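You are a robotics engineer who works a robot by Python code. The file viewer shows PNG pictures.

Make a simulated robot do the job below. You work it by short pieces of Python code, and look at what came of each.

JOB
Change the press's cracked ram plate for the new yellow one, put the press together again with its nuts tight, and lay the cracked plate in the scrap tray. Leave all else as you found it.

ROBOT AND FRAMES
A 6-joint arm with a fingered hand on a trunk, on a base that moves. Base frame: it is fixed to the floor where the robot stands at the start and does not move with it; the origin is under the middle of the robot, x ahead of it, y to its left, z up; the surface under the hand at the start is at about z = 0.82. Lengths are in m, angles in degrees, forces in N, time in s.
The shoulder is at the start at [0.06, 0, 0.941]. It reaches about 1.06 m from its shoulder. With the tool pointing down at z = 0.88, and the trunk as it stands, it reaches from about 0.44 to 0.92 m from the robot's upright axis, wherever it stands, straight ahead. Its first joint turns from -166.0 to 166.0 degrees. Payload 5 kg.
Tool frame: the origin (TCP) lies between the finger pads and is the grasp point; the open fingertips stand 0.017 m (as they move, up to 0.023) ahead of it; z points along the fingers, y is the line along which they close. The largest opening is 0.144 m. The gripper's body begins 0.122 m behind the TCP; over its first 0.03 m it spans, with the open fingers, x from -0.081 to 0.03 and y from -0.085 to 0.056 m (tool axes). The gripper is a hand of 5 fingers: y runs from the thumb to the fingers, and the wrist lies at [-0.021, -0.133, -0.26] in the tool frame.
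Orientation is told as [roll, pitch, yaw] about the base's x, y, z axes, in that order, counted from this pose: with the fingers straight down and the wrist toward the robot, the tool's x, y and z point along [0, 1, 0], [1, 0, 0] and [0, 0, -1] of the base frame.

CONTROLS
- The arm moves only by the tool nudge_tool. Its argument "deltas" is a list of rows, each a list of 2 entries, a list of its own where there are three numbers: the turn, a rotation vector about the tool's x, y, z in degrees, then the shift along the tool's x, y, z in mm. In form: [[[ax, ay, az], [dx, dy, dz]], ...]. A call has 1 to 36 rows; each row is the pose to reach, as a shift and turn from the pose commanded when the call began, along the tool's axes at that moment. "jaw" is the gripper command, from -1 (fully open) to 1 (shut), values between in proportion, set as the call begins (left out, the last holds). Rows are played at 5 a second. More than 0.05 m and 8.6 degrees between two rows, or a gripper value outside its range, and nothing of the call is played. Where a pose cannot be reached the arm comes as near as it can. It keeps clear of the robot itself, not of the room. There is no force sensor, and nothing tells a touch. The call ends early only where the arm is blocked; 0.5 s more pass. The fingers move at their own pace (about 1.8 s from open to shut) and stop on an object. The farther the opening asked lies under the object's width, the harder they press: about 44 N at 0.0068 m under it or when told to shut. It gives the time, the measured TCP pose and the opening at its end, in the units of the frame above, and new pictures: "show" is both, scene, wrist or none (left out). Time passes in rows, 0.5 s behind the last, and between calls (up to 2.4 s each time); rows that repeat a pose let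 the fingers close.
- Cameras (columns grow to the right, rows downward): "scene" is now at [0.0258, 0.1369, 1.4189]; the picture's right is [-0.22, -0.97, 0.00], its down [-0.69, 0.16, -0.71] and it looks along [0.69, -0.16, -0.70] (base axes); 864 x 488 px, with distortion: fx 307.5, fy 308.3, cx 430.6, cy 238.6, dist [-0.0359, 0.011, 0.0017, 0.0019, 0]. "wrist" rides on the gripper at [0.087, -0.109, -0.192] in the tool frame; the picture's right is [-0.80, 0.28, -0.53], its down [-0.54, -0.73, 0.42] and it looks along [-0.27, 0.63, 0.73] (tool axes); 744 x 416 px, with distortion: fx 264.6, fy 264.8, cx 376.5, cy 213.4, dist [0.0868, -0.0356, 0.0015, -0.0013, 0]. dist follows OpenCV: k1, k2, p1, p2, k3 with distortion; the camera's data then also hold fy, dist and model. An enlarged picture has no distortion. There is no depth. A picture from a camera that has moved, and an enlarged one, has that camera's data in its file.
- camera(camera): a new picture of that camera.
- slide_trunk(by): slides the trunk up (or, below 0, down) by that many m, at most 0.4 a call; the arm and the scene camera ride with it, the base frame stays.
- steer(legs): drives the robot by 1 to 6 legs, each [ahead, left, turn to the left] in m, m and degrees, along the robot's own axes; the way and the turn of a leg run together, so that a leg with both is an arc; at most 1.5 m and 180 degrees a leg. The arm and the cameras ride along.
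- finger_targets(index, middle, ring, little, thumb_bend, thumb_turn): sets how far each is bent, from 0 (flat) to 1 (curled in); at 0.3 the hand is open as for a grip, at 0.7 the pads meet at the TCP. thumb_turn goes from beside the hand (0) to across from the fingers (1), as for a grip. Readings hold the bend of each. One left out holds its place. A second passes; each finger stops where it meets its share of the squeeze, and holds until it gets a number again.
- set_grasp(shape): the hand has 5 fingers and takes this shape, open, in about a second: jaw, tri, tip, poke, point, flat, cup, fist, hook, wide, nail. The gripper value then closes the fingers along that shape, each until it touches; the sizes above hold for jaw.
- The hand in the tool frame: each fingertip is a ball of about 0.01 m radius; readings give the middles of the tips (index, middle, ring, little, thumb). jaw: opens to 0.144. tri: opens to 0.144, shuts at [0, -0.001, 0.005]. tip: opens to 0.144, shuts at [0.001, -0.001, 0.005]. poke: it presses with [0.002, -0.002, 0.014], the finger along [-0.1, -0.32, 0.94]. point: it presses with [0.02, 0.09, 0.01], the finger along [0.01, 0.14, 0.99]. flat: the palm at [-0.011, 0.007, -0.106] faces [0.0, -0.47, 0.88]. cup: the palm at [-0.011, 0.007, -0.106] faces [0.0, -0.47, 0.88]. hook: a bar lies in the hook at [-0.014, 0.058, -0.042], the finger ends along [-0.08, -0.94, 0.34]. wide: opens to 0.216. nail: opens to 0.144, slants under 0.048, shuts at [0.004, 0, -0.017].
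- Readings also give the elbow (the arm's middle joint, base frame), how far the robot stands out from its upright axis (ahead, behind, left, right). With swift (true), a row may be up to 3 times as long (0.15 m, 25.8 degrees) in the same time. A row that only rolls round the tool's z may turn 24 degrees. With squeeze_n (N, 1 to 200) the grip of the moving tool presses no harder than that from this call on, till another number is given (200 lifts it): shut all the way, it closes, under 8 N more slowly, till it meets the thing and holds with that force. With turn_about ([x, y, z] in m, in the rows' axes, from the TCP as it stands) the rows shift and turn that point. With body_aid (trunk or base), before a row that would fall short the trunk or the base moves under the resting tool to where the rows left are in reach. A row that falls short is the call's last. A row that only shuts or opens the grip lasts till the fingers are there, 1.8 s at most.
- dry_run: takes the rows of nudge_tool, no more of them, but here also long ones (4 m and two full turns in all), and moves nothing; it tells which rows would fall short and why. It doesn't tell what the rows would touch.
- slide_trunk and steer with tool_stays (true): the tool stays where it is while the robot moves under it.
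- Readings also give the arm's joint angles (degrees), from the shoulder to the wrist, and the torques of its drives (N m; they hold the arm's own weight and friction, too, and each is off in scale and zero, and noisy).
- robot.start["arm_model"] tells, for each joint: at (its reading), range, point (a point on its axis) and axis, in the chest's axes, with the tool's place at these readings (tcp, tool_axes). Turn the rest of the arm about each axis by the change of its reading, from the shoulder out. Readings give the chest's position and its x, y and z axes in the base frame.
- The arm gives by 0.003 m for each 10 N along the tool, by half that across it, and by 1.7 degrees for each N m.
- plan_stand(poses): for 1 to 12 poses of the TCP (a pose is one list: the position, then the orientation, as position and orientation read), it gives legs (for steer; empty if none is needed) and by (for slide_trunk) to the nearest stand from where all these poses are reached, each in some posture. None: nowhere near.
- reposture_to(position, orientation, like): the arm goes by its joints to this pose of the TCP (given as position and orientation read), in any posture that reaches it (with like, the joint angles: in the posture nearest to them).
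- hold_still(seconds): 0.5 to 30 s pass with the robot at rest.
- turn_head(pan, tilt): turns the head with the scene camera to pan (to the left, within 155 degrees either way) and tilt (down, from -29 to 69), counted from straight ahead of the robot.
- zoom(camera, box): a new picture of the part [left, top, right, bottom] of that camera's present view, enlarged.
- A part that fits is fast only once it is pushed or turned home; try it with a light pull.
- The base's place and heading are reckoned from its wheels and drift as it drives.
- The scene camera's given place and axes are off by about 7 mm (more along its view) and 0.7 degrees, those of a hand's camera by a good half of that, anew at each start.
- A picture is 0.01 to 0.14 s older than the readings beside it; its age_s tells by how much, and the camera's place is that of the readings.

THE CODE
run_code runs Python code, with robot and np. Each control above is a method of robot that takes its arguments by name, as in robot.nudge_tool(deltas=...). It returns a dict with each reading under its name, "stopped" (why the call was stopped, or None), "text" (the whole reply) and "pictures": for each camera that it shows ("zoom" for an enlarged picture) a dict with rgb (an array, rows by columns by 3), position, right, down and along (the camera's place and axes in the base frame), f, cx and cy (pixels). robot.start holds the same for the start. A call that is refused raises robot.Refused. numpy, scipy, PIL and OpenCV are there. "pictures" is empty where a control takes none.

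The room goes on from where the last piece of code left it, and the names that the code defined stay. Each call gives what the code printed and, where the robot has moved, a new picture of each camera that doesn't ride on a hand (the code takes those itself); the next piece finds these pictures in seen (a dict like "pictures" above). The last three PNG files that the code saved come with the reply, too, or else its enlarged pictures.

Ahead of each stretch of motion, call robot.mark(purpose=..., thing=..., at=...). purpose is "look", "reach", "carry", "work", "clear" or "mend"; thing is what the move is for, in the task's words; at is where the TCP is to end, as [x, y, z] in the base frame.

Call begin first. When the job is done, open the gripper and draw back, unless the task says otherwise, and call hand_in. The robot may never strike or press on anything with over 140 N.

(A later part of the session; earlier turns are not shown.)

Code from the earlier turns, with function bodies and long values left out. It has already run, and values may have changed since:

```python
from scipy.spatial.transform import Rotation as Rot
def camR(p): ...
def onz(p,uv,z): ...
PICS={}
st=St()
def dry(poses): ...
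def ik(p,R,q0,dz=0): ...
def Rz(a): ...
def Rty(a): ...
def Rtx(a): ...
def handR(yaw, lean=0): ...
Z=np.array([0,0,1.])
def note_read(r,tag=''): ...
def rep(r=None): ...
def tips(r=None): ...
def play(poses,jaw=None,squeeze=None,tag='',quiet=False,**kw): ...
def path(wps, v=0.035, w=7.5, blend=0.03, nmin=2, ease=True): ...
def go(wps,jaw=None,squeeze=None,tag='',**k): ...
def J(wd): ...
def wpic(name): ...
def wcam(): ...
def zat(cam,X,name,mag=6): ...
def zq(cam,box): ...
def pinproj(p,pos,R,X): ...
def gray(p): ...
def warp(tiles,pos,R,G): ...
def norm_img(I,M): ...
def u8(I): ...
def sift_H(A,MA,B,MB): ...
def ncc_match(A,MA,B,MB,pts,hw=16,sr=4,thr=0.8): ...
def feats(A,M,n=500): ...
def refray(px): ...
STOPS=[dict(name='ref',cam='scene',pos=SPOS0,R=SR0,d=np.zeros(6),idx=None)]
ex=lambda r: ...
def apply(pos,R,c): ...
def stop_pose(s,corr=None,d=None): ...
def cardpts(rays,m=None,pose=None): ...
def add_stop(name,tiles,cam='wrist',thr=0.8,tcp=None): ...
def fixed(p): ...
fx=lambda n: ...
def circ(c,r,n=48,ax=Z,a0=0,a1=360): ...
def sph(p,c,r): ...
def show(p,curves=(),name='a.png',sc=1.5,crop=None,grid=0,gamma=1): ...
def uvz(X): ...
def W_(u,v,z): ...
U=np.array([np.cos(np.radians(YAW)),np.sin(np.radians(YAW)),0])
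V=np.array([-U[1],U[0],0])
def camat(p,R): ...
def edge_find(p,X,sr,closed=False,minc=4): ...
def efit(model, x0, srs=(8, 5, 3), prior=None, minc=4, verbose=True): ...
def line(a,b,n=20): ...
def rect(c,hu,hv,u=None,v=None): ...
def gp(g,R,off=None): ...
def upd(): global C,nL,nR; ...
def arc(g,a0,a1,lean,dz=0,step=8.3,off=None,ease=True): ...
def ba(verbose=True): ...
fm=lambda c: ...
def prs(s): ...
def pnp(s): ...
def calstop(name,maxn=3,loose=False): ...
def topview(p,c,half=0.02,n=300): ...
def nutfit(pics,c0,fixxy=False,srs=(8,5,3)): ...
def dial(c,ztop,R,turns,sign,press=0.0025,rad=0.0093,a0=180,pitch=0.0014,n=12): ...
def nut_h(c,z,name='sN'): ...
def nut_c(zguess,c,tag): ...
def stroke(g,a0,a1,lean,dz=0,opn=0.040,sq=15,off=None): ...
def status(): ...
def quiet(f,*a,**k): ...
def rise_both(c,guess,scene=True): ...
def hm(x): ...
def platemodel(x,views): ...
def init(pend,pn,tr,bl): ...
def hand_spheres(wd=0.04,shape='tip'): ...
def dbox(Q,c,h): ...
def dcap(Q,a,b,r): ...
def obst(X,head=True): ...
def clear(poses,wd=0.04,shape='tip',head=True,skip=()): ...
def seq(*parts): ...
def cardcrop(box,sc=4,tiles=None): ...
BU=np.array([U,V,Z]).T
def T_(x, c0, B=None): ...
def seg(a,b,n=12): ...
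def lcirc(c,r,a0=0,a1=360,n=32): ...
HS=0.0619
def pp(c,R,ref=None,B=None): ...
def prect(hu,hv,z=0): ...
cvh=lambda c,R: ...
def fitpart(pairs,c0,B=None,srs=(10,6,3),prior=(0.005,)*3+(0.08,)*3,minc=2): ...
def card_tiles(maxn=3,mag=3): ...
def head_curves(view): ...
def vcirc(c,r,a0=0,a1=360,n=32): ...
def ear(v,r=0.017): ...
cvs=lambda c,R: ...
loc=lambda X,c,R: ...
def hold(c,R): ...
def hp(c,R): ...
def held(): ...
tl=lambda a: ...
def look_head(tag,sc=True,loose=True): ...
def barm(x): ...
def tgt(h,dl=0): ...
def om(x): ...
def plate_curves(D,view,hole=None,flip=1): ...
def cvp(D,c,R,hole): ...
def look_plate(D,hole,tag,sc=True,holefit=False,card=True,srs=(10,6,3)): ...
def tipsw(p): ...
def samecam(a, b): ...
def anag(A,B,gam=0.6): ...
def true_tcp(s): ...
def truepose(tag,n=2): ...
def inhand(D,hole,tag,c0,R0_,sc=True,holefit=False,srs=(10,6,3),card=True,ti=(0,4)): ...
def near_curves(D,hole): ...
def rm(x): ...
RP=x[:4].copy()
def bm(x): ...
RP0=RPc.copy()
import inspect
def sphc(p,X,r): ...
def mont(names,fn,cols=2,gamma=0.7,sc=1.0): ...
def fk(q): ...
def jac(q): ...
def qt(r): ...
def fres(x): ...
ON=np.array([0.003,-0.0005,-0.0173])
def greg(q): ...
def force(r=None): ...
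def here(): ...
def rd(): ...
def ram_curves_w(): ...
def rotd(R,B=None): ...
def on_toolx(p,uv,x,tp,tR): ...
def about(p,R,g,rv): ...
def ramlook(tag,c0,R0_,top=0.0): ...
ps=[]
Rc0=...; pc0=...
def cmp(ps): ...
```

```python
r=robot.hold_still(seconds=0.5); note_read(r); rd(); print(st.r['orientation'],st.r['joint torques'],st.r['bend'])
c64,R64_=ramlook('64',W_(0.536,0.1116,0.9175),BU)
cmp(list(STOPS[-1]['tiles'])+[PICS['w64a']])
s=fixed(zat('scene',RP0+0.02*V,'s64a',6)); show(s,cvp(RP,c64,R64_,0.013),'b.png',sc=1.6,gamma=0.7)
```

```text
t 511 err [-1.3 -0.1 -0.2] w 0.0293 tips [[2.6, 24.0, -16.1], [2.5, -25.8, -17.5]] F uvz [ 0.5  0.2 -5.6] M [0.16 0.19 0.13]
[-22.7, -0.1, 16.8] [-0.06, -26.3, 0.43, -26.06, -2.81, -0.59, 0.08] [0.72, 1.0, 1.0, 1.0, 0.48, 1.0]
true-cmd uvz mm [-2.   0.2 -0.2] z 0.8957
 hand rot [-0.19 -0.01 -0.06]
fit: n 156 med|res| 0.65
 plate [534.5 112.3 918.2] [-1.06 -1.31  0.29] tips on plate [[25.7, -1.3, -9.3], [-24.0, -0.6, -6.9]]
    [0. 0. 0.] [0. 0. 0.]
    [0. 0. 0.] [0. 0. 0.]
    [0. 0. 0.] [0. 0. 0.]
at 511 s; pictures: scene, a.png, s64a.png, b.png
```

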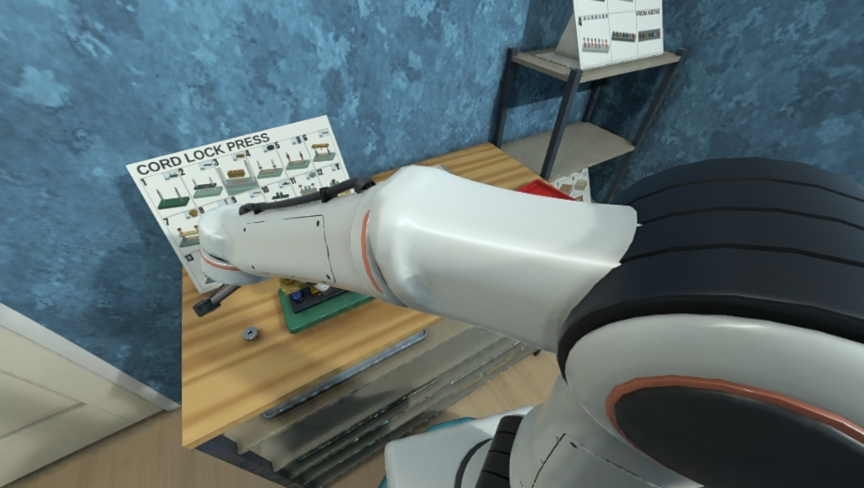

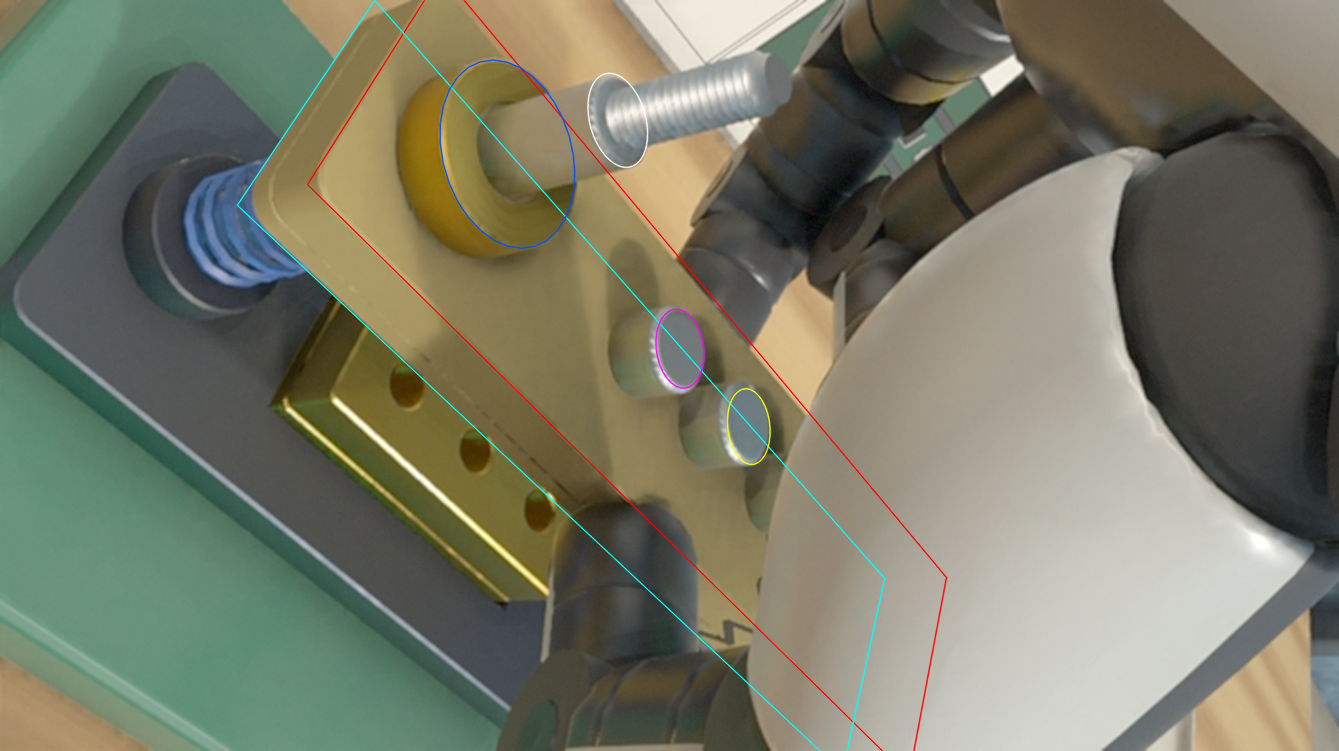

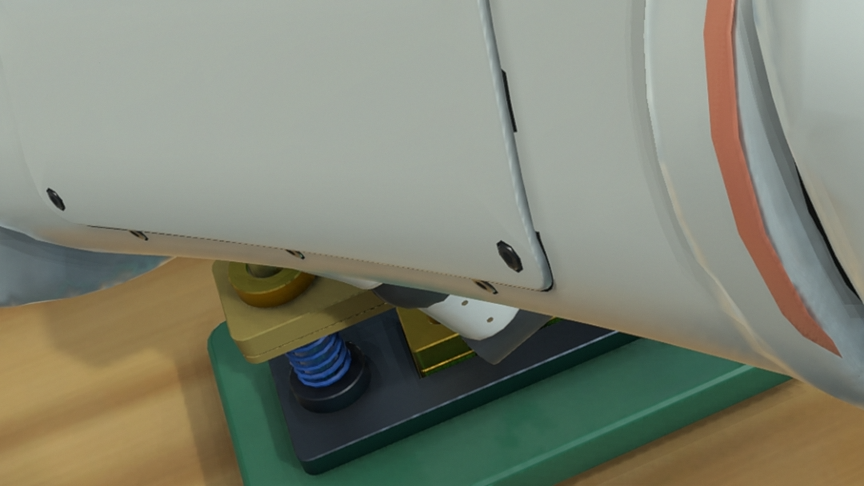

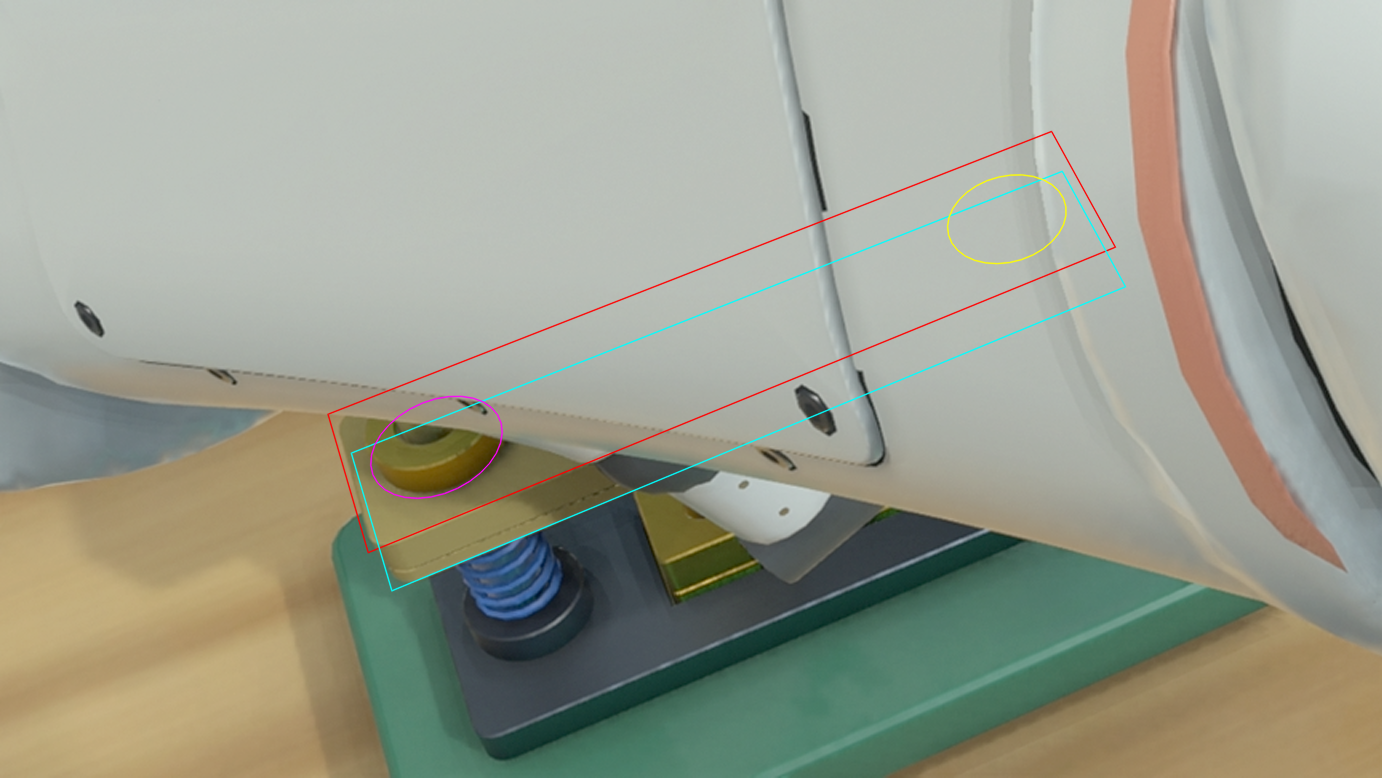

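```python
def rest(tag):
    ps=list(STOPS[-1]['tiles'])+[PICS['w'+tag+'a']]
    return max(np.linalg.norm(np.array(p['position'])-ps[0]['position']) for p in ps)<1e-4
g=st.p+st.R@ON
rows=[about(st.p+dz*Z,st.R,g+dz*Z,U*min(0.8,0.8*dz/0.005)) for dz in (0.0015,0.0035,0.006,0.009,0.012,0.014)]
play(rows,quiet=True); rd()
c65,R65_=ramlook('65',c64+0.0135*Z,BU); print('rest',rest('65'))
```

```text
t 513 err [-0.6 -0.4  0.5] w 0.0291 tips [[2.6, 24.0, -16.1], [3.9, -26.1, -17.8]] F uvz [ 0.4  1.3 -7.2] M [0.05 0.01 0.07]
true-cmd uvz mm [-1.3 -0.5  0.1] z 0.9099
 hand rot [-0.41  0.21 -0.02]
fit: n 160 med|res| 0.49
 plate [535.5 112.5 931.6] [-3.91 -1.39  0.84] tips on plate [[25.5, -1.9, -8.6], [-24.6, 0.5, -6.0]]
rest True
at 513 s; pictures: scene, w65a.png, a.png
```

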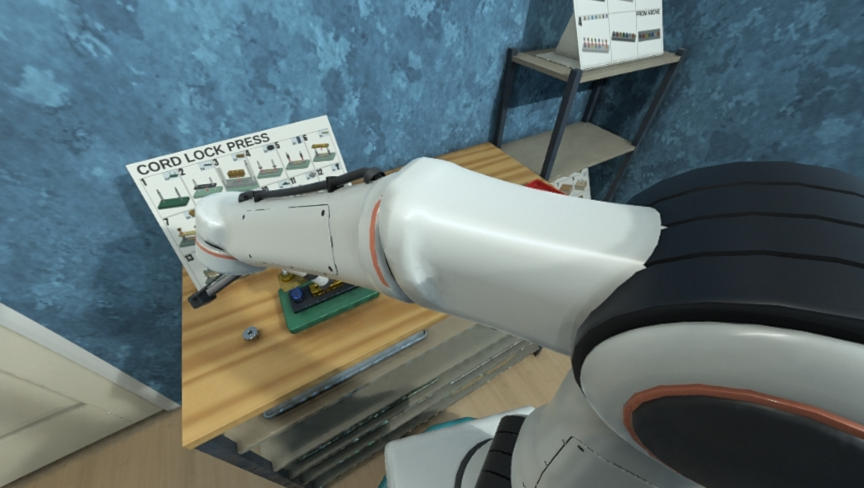

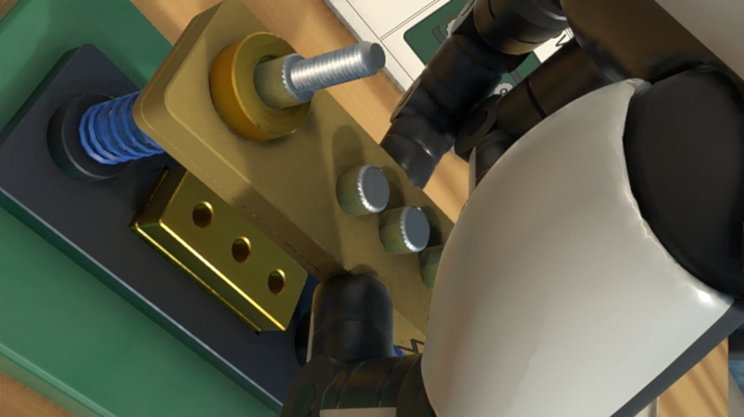

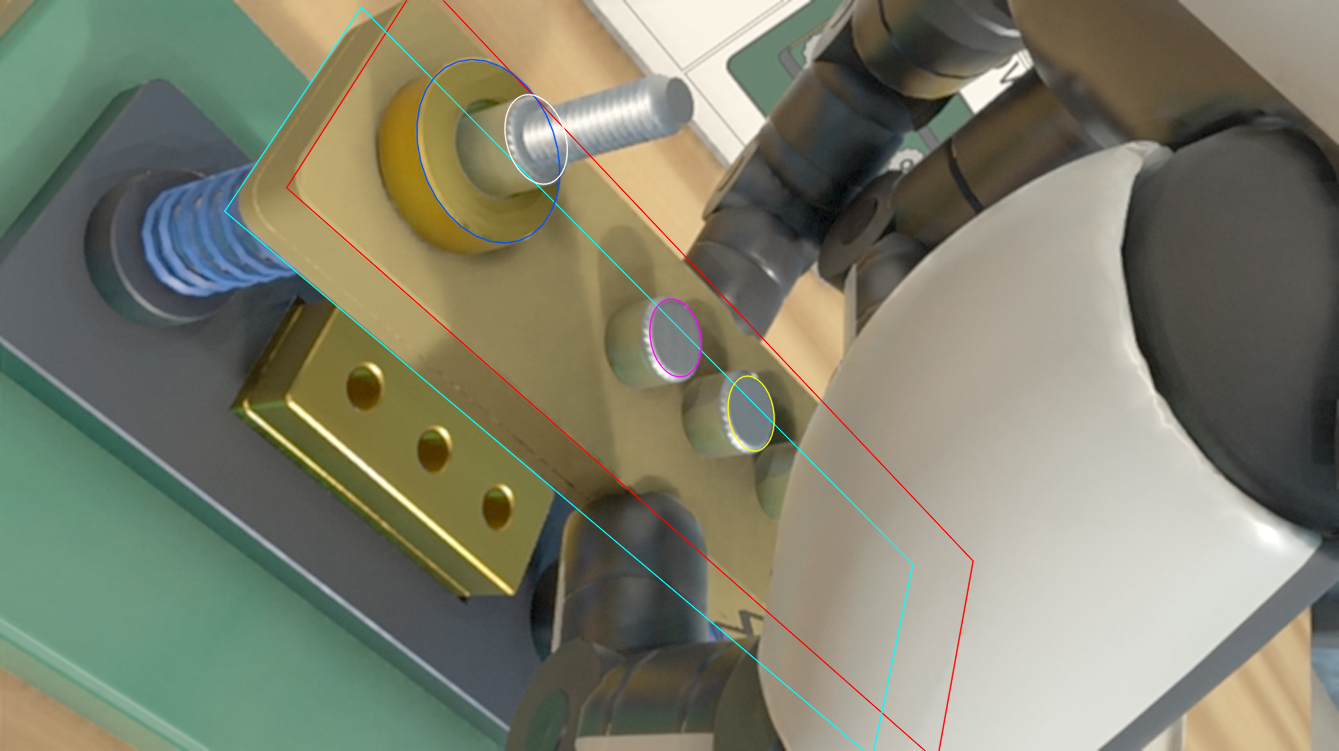

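```python
g=st.p+st.R@ON
rows=[about(st.p+dz*Z,st.R,g+dz*Z,U*min(3.5,3.5*dz/0.008)) for dz in (0.0015,0.004,0.007,0.0105,0.014,0.018,0.022,0.026,0.030,0.034,0.037)]
play(rows,quiet=True); rd()
c66,R66_=ramlook('66',c65+0.037*Z,ex(np.radians(-1.0)*U)@BU); print('rest',rest('66'))
s=fixed(zat('scene',c66,'s66a',5)); show(s,cvp(RP,c66,R66_,0.013),'b.png',sc=1.6,gamma=0.7)
```

```text
t 515 err [-1.4  0.4  2.5] w 0.0109 tips [[4.3, 13.5, -15.3], [2.9, -17.3, -18.0]] F uvz [-0.2 -0.2 -1.1] M [ 0.25 -0.    0.25]
true-cmd uvz mm [-1.5  0.   1.7] z 0.9479
 hand rot [-0.07  0.19  0.07]
fit: n 84 med|res| 0.83
 plate [531.3 113.7 972.5] [-2.34  0.21 -1.5 ] tips on plate [[19.2, -0.5, -11.4], [-11.6, -1.9, -8.5]]
rest True
at 516 s; pictures: scene, a.png, s66a.png, b.png
```

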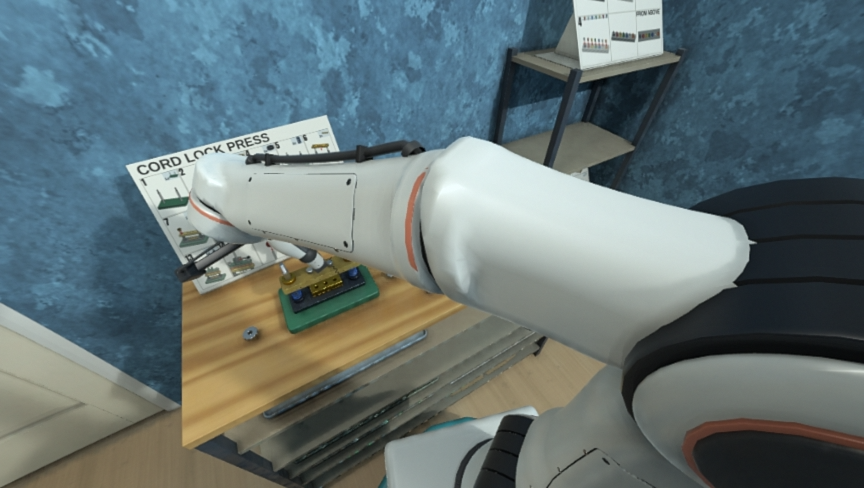

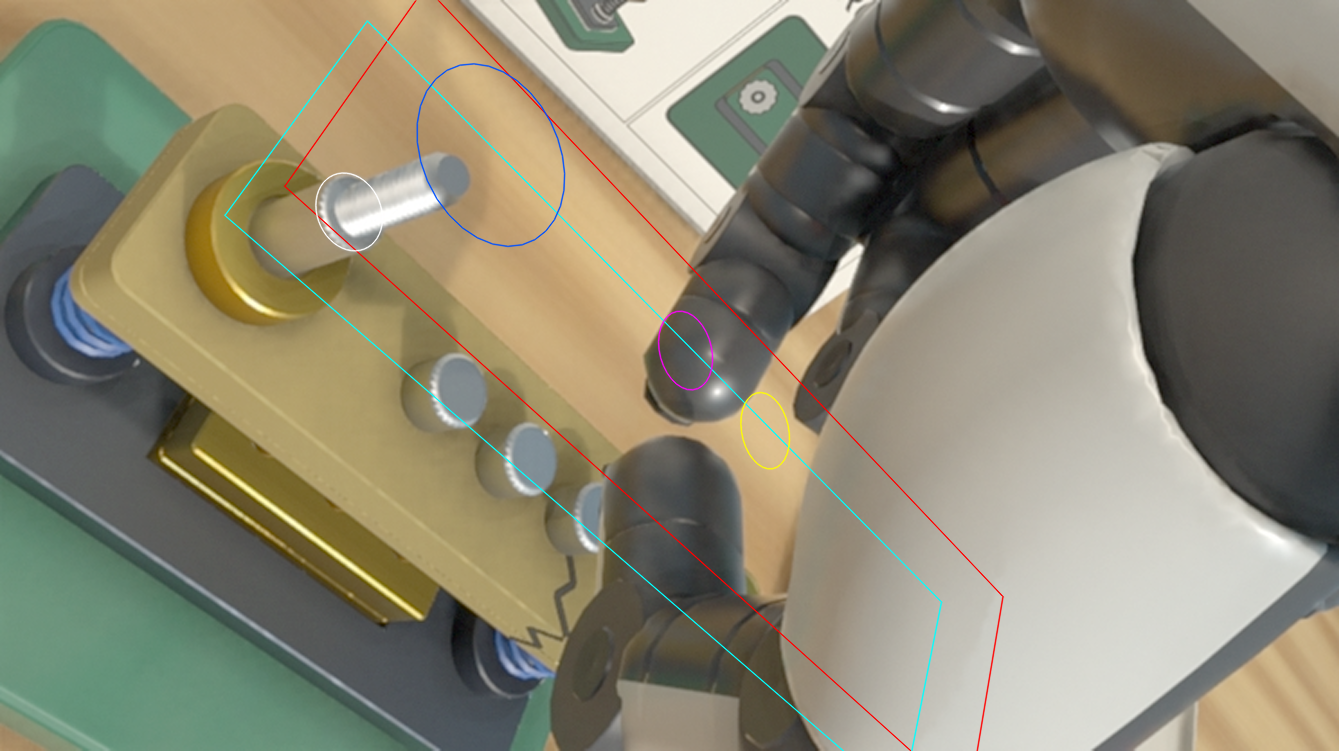

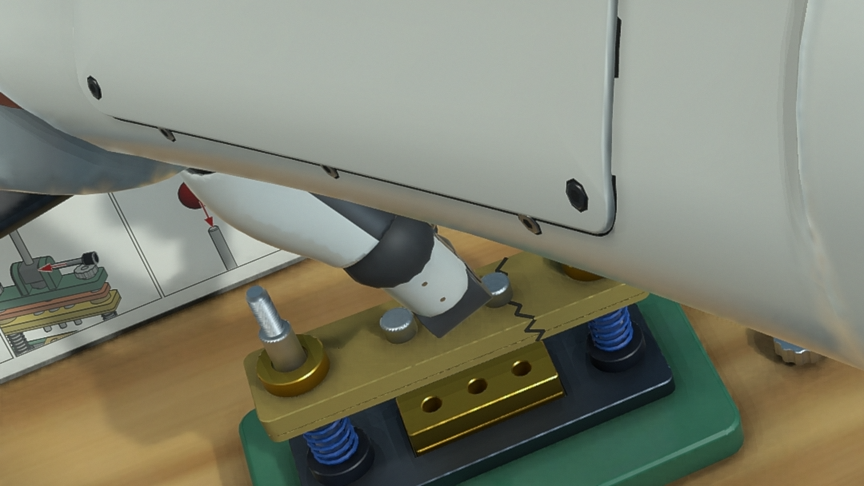

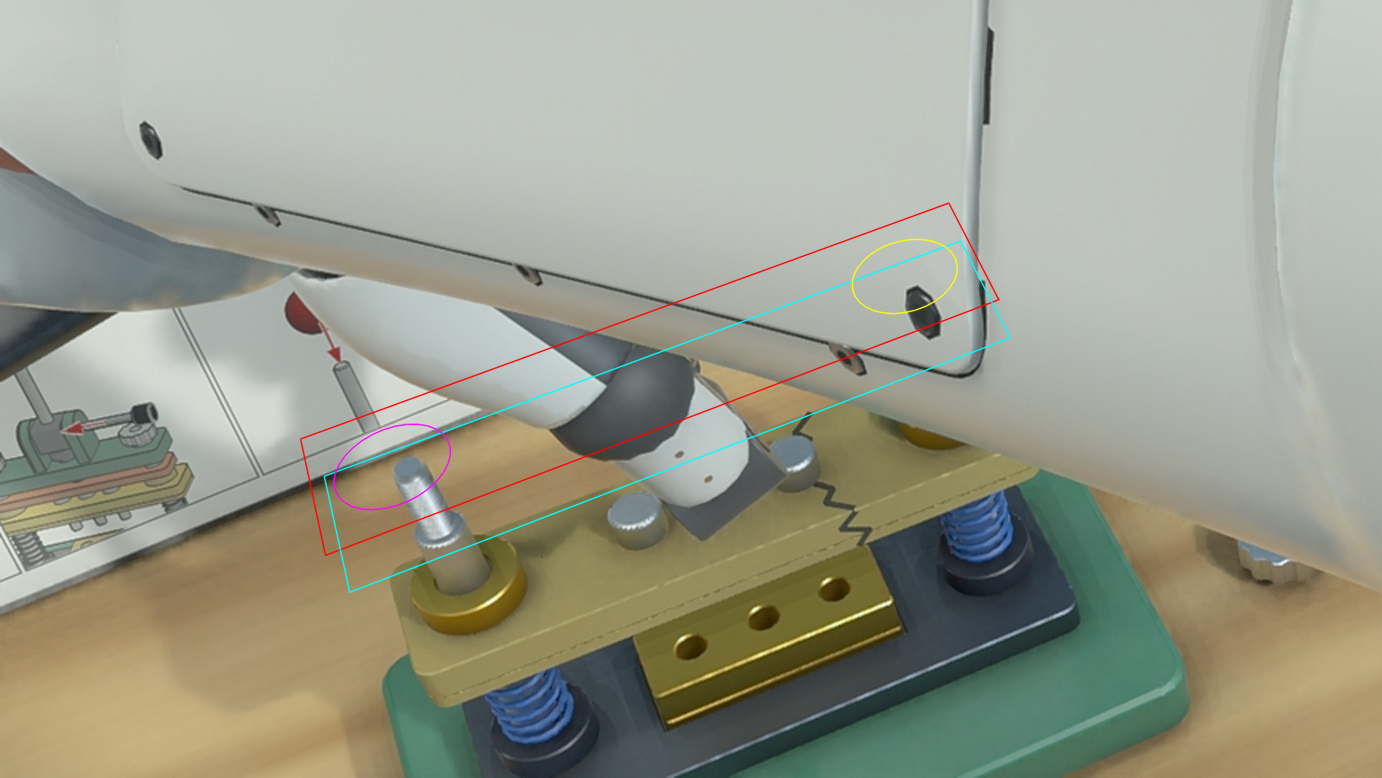

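```python
f=fx('s47a'); tp_,tR_=PICS['s47a']['tcp']
for nm,uv,x in [('idx DIP',(327,216),0.0145),('idx PIP',(293,179),0.016),('idx MCP',(363,42),0.008),('thumb IP',(567,108),0.015),('mid DIP',(414,114),-0.001),('thumb nail',(490,168),0.002),('thumb nail in',(475,160),0.002)]:
    print(nm,(on_toolx(f,uv,x,tp_,tR_)*1000).round(1))
print(PICS['s47a']['tips']*1000)
f=fx('s46a'); tp_,tR_=PICS['s46a']['tcp']
for nm,uv,x in [('idx DIP',(363,272),0.0145),('idx PIP',(330,248),0.016),('thumb IP',(523,196),0.015),('mid DIP',(431,166),-0.001),('mid PIP',(364,213),-0.001)]:
    print(nm,(on_toolx(f,uv,x,tp_,tR_)*1000).round(1))
r=robot.camera(camera='scene'); sp=r['pictures']['scene']; sp['cam']='scene'; sp=fixed(sp)
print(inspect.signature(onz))
for uv in [(183,445),(300,388),(420,331),(183,300),(251,333)]:
    print(uv,uvz(onz(sp,uv,0.82)))
w=fixed(zat('wrist',RP0+0.02*V,'w66b',3))
c,R=fitpart([(w,ram_curves_w()+[lcirc([0,0.0199,0.008],0.0058),lcirc([0,0,0.008],0.0058),lcirc([0,HS,0.0084],0.0125)]),(fx('s66a'),plate_curves(RP,'s')[:4]+[lcirc([0,0.0199,0.008],0.0058),lcirc([0,HS,0.0084],0.0125)])],RP0+0.001*Z,BU,prior=(0.003,0.003,0.004,0.01,0.01,0.01))
print(uvz(c),rotd(R))
show(w,cvp(RP,c,R,0.013)[:2]+[c+lcirc([0,k,0.008],0.0058)@R.T for k in (0.0199,0)]+[c+lcirc([0,HS,0.0084],0.0125)@R.T,c+lcirc([0,HS,0.0],0.013)@R.T],'a.png',sc=1.8,gamma=0.6)
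s=fx('s66a');show(s,cvp(RP,c,R,0.013)[:2]+[c+lcirc([0,k,0.008],0.0058)@R.T for k in (0.0199,0)]+[c+lcirc([0,HS,0.0084],0.0125)@R.T,c+lcirc([0,HS,0.0],0.013)@R.T],'b.png',sc=3,gamma=0.6,crop=(220,220,700,480))
```

```text
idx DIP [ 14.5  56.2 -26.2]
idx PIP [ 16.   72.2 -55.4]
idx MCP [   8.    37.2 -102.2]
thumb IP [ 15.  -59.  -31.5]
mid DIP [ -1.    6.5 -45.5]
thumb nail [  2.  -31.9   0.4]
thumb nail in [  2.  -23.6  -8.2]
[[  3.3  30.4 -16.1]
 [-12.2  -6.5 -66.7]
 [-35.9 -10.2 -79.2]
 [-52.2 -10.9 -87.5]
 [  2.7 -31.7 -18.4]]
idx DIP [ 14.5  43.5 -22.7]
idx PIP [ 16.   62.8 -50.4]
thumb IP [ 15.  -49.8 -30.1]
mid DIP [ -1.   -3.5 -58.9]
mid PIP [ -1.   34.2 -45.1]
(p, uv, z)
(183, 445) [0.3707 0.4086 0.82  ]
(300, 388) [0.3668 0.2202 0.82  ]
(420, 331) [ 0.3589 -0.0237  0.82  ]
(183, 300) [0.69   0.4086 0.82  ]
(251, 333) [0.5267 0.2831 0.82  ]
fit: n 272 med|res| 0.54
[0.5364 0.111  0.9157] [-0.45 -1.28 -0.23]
at 516 s; pictures: w66b.png, a.png, b.png
```

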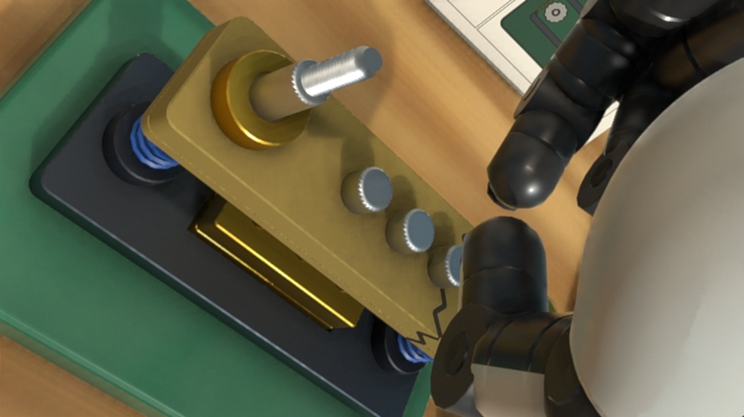

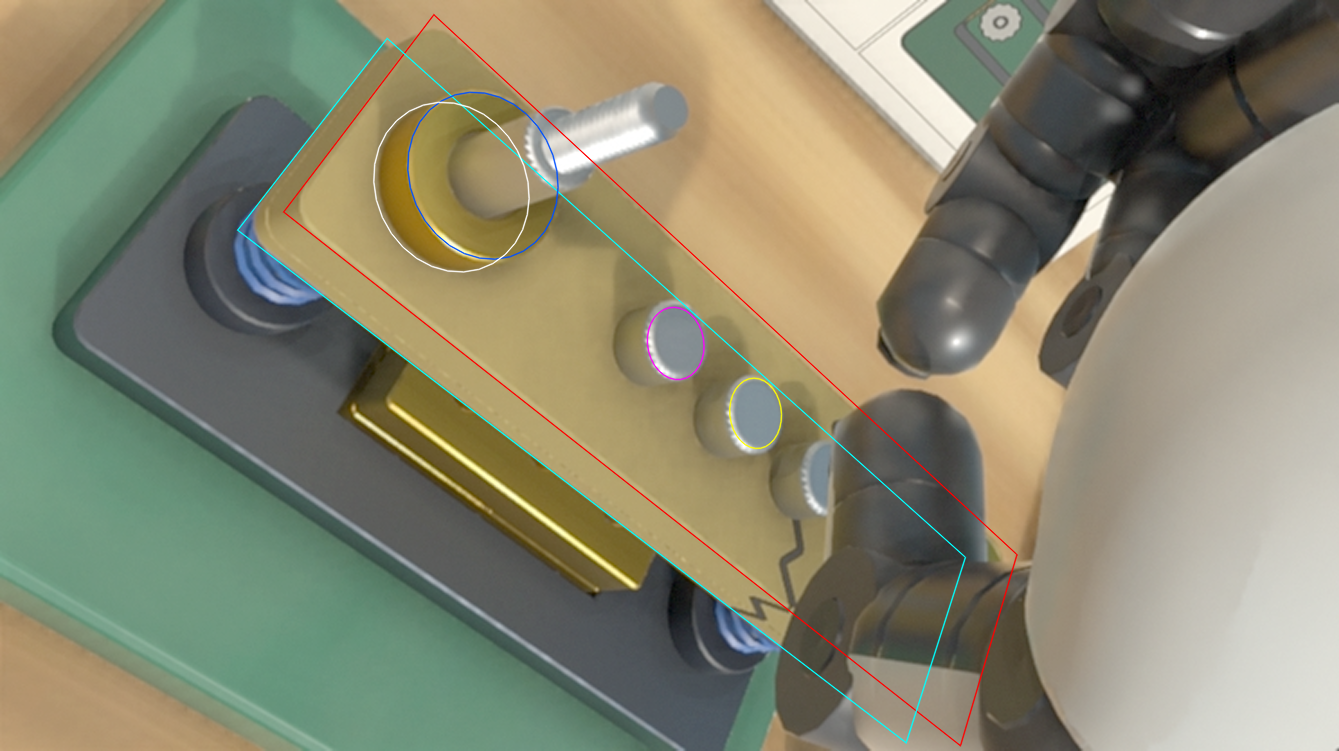

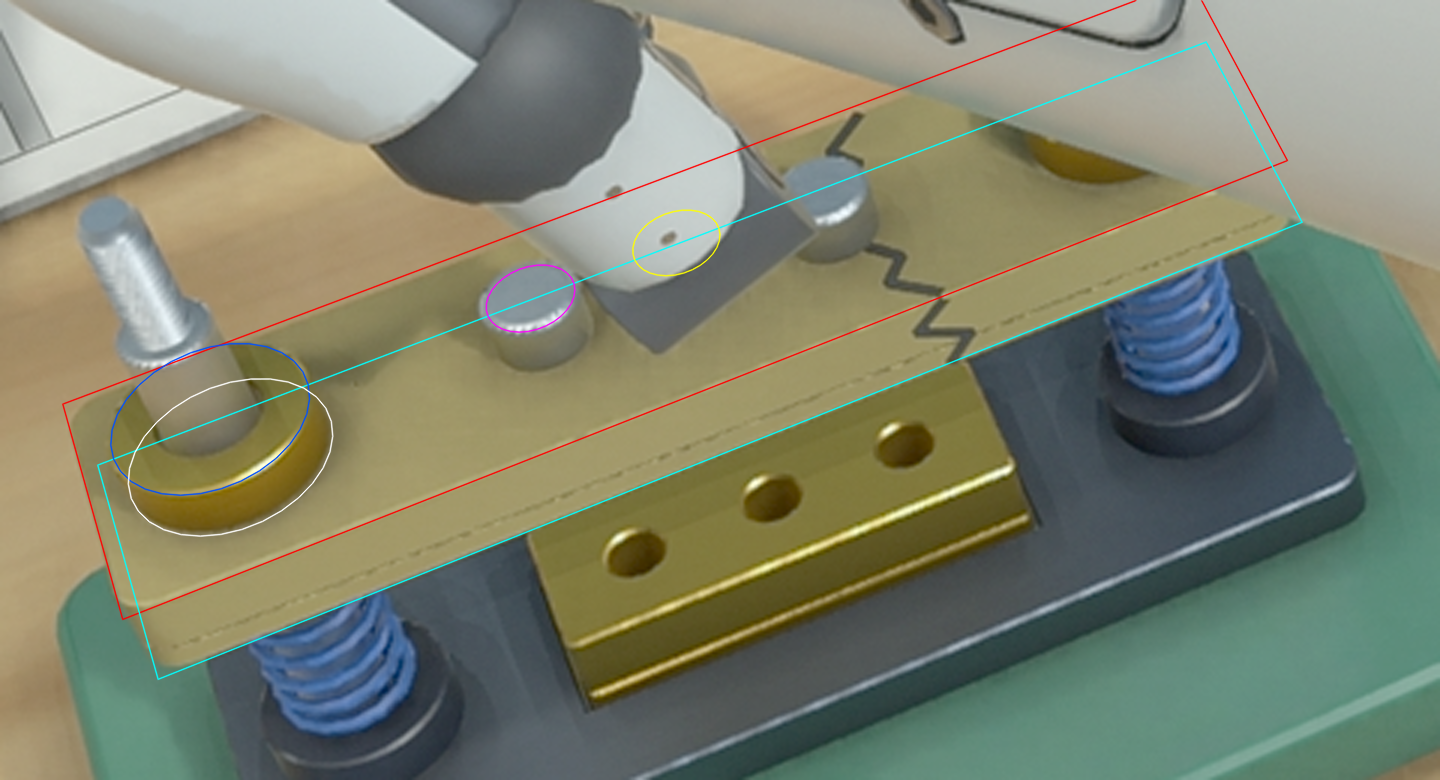

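```python
RP=[0.9157,0.020,0.0797,0.0138]; RP0=W_(0.5362,0.1114,0.9157)
def nail_spheres(wd):
    h=wd/2+0.0105; S=[]
    def cap(a,b,r,n=5): S.extend([(np.array(a)+(np.array(b)-a)*t,r) for t in np.linspace(0,1,n)])
    cap([.003,h+.01,-.019],[.003,h+.025,-.024],.011); cap([.003,h+.025,-.024],[.005,h+.042,-.053],.012); cap([.005,h+.042,-.053],[.008,.038,-.102],.0135)
    cap([.003,-h-.012,-.023],[.003,-h-.027,-.031],.0125); cap([.003,-h-.027,-.031],[.004,-h-.030,-.062],.0135); cap([.005,-.05-.3*h,-.075],[.006,-.055,-.12],.027)
    for x,dz in ((-.012,0),(-.036,-.008),(-.056,-.016)):
        cap([x,.042,-.10],[x,.036,-.045+dz],.012); cap([x,.036,-.045+dz],[x,.005,-.046+dz],.011); cap([x,.005,-.046+dz],[x,-.007,-.07+dz],.011)
    for x in (-0.064,-0.04,-0.015,0.012): cap([x,0.038,-0.112],[x,-0.066,-0.165],0.019,6)
    cap([0.087,-0.109,-0.2],[-0.02,-0.1,-0.21],0.024,6); cap([-0.02,-0.08,-0.19],[-0.021,-0.133,-0.26],0.052)
    return np.array([s[0] for s in S]),np.array([s[1] for s in S])
CU,CV=0.5361,0.112
EXTRA={'nutL':('cap',[0.521,0.2786,0.822],[0.521,0.2786,0.823],0.0165),'nutR':('cap',[0.5206,-0.0347,0.822],[0.5206,-0.0347,0.823],0.0165)}
def obst2(X):
    Q=np.c_[X@U,X@V,X[:,2]]; o_=obst(X,False); o_['stack']=dbox(Q,[CU,CV,0.868],[0.02,0.08,0.048])
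    for nm,v in (('L',CV+HS),('R',CV-HS)):
        o_['stud'+nm]=dcap(Q,[CU,v,0.94],[CU,v,0.9615],0.004); o_['post'+nm]=dcap(Q,[CU,v,0.9],[CU,v,0.937],0.006)
    o_['punch']=dbox(Q,[CU,CV,0.92],[0.0064,0.0265,0.004])
    for n,e in EXTRA.items(): o_[n]=dcap(Q,*e[1:]) if e[0]=='cap' else dbox(Q,*e[1:])
    return o_
def clear2(poses,wd,shape='nail',lim=0.02):
    S,r=nail_spheres(wd) if shape=='nail' else hand_spheres(wd,shape); best={}
    for k,(p,R) in enumerate(poses):
        for n,d in obst2(p+S@R.T).items():
            m=float((d-r).min())
            if n not in best or m<best[n][0]: best[n]=(m,k)
    return {n:(round(m*1000),k) for n,(m,k) in best.items() if m<lim}
RBU=handR(17,-15); ON=np.array([0.003,-0.001,-0.0172])
ECMD=W_(-0.0015,-0.0003,0.0005)
gBR=W_(CU,CV-HS,0.9290); gBL=W_(CU,CV+HS,0.9290)
wps=[gp(W_(CU,CV-0.03,0.972)-ECMD,handR(17,0),ON),gp(gBR+0.036*Z-ECMD,RBU,ON),gp(gBR+0.018*Z-ECMD,RBU,ON)]
rows=path(wps,v=0.014,w=5,blend=0.01); print(len(rows),clear2(rows+[gp(gBR-ECMD,RBU,ON)],0.036),dry(rows)[:60])
BPR=W_(0.60,-0.025,0.82); BPL=W_(0.455,0.32,0.82)
for B in (BPR,BPL):
    ps=[gp(B+(0.0227+dz)*Z,RBU,ON) for dz in (0.1,0.05,0.0)]; print(clear2(ps,0.036),dry(ps)[:60])
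print(clear2([gp(gBL+dz*Z,RBU,ON) for dz in (0.04,0.02,0)],0.036))
```

```text
10 {'stack': (13, 10), 'studR': (8, 10), 'postR': (11, 10)} every row is in reach
fingertips at the last pose, as now be
{'base': (19, 2), 'table': (13, 2), 'nutR': (12, 2)} every row is in reach
fingertips at the last pose, as now be
{'table': (13, 2)} every row is in reach
fingertips at the last pose, as now be
{'stack': (13, 2), 'studL': (8, 2), 'postL': (11, 2), 'punch': (19, 2)}
at 516 s; pictures: scene
```

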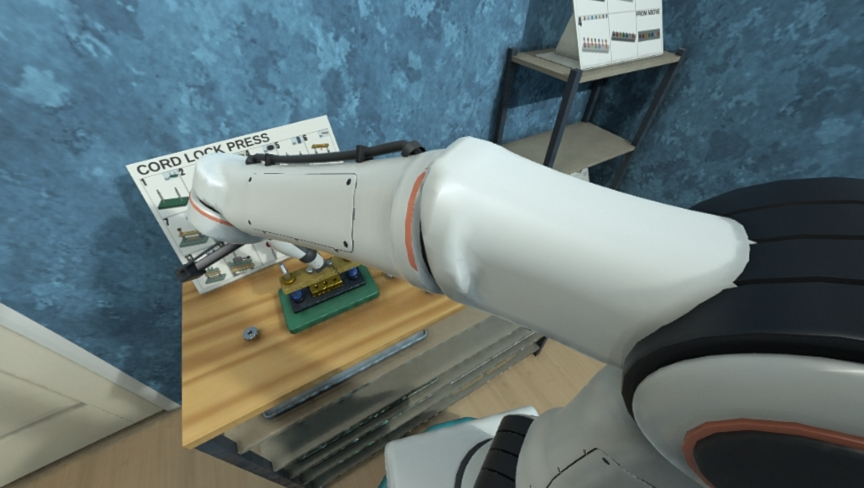

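```python
robot.mark(purpose='reach',thing='right bushing',at=[float(x) for x in gp(gBR-ECMD,RBU,ON)[0]])
wps=[gp(W_(CU,CV-0.035,0.978)-ECMD,handR(17,0),ON),gp(gBR+0.044*Z-ECMD,RBU,ON),gp(gBR+0.012*Z-ECMD,RBU,ON)]
play(path(wps,v=0.014,w=5,blend=0.01),jaw=J(0.036),quiet=True); rd()
def gpt(): 
    t=tips(); return st.tp+st.tR@((t[0]+t[4])/2)
truepose('67'); print('grip',(uvz(gpt())*1000).round(1),(uvz(gBR)*1000).round(1))
def bush_curves(c,R=None):
    R=BU if R is None else R
    return [c+lcirc([0,0,0],0.0127)@R.T,c+lcirc([0,0,-0.0084],0.013)@R.T,c+lcirc([0,0,0],0.0067)@R.T]
bR=W_(CU,CV-HS,0.9241); bL=W_(CU,CV+HS,0.9241)
w=fixed(zat('wrist',bR+0.005*Z,'w67a',4)); show(w,bush_curves(bR)+[circ(bR*[1,1,0]+0.942*Z,0.006)],'a.png',sc=1.6,gamma=0.6)
s=fixed(zat('scene',bR,'s67a',6)); show(s,bush_curves(bR)+[circ(bR*[1,1,0]+0.942*Z,0.006)],'b.png',sc=1.6,gamma=0.6)
```

```text
t 518 err [-2.9  0.4 -0.1] w 0.0329 tips [[2.9, 28.0, -15.2], [3.0, -28.5, -18.5]] F uvz [ 0.1  0.  -0.9] M [-0.11  0.22 -0.06]
true-cmd uvz mm [-2.3  0.1  1.6] z 0.9248
grip [536.1  50.7 941.8] [536.1  50.1 929. ]
at 518 s; pictures: scene, a.png, s67a.png, b.png
```

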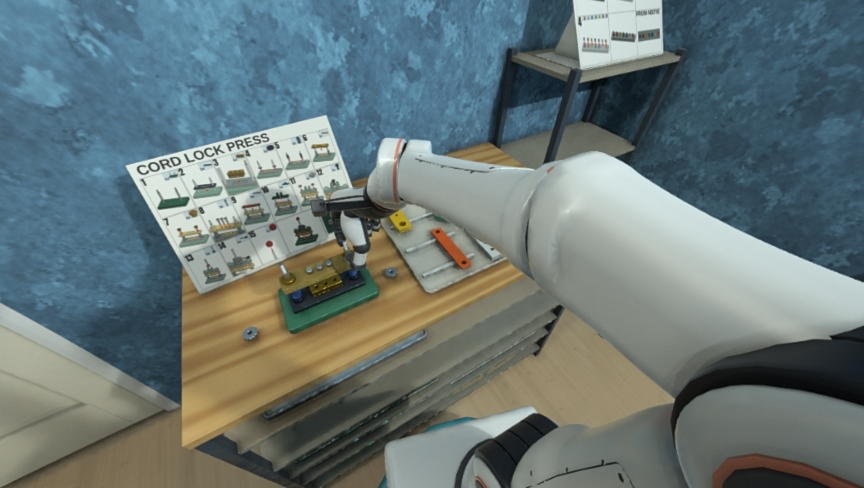

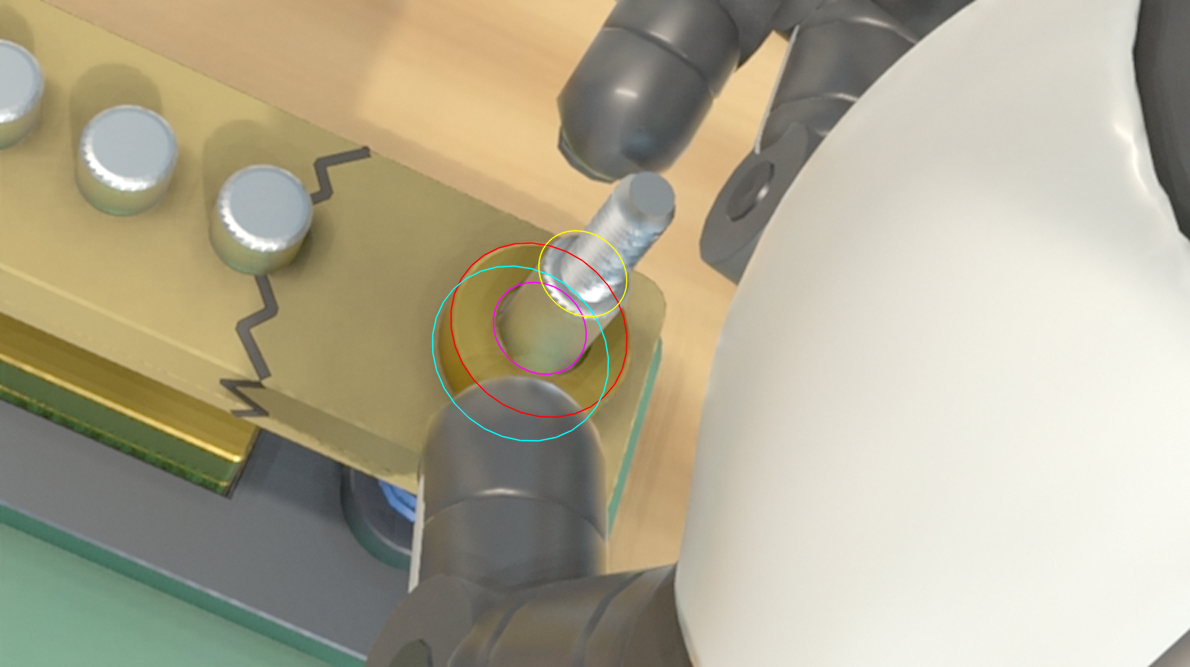

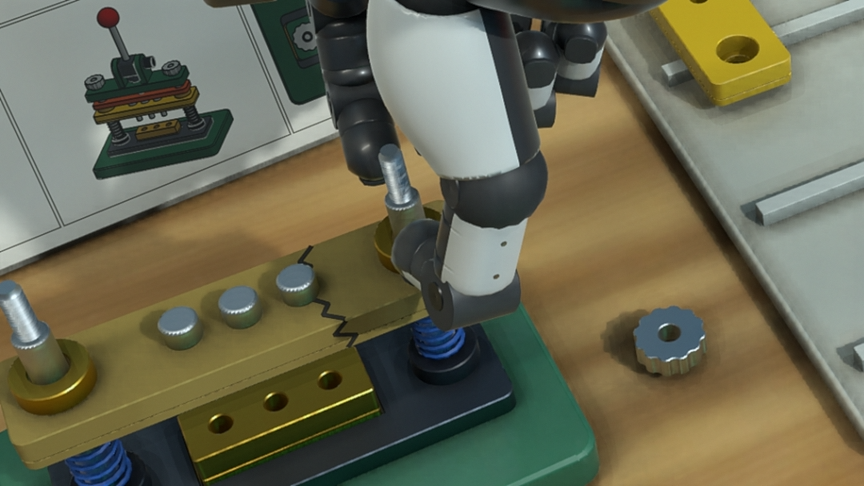

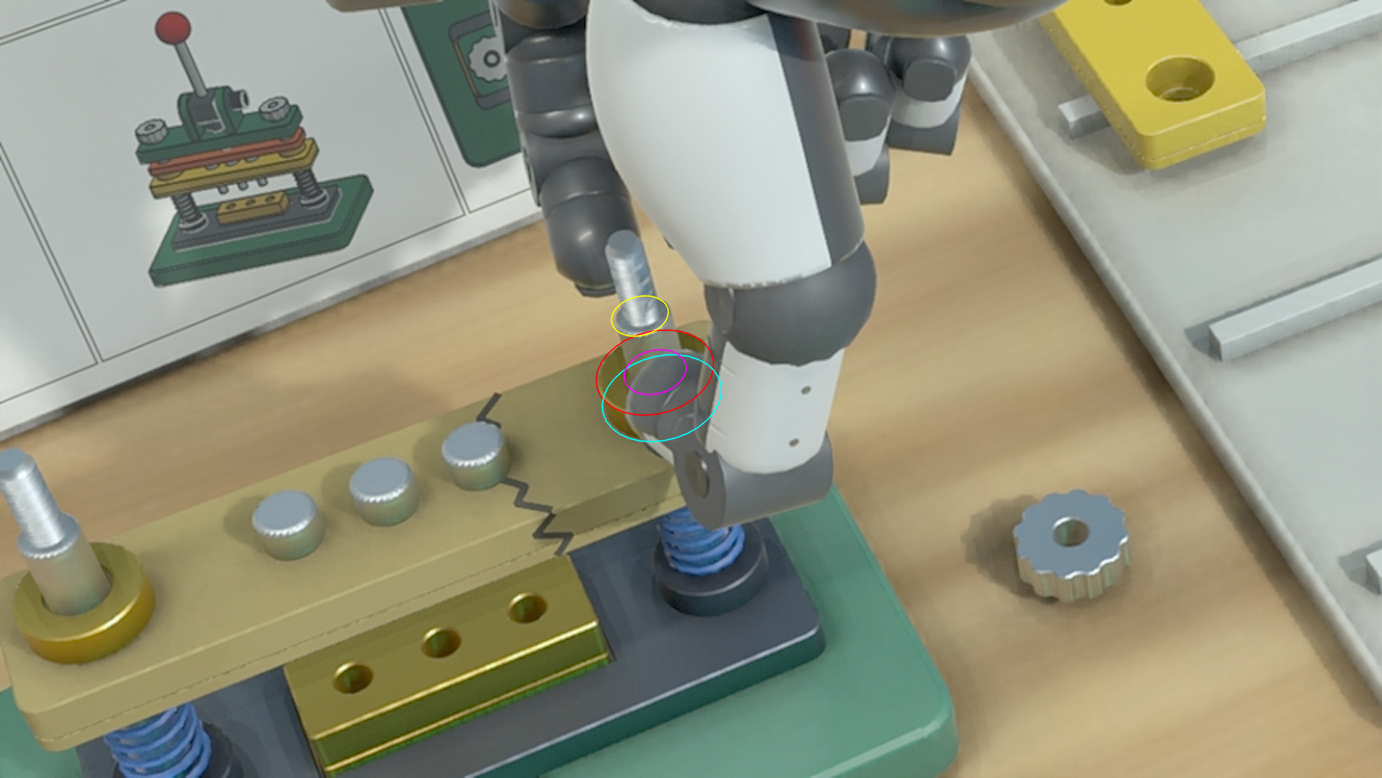

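```python
d=W_(0.0,-0.0015,-0.0123)
play(path([(st.p+d,st.R)],v=0.006),quiet=True); rd()
play([here()],jaw=1,squeeze=6,quiet=True); rd()
truepose('68'); print('grip',(uvz(gpt())*1000).round(1))
w=fixed(zat('wrist',bR+0.005*Z,'w68a',5)); show(w,bush_curves(bR),'a.png',sc=1.6,gamma=0.6); print('rest',rest('68'))
s=fixed(zat('scene',bR,'s68a',6))
```

```text
t 520 err [-2.4 -0.  -0.4] w 0.0329 tips [[2.9, 28.0, -15.2], [3.0, -28.5, -18.5]] F uvz [ 2.2  1.2 -4.3] M [-0.04 -0.02 -0.07]
t 521 err [-0.8 -0.7  2.7] w 0.0185 tips [[3.4, 20.4, -15.9], [3.1, -20.2, -17.0]] F uvz [-0.8 -2.9  3.5] M [-0.07  0.1  -0.12]
true-cmd uvz mm [-2.2 -1.   2.5] z 0.9134
grip [536.5  48.3 930.1]
rest True
at 521 s; pictures: scene, w68a.png, a.png, s68a.png
```

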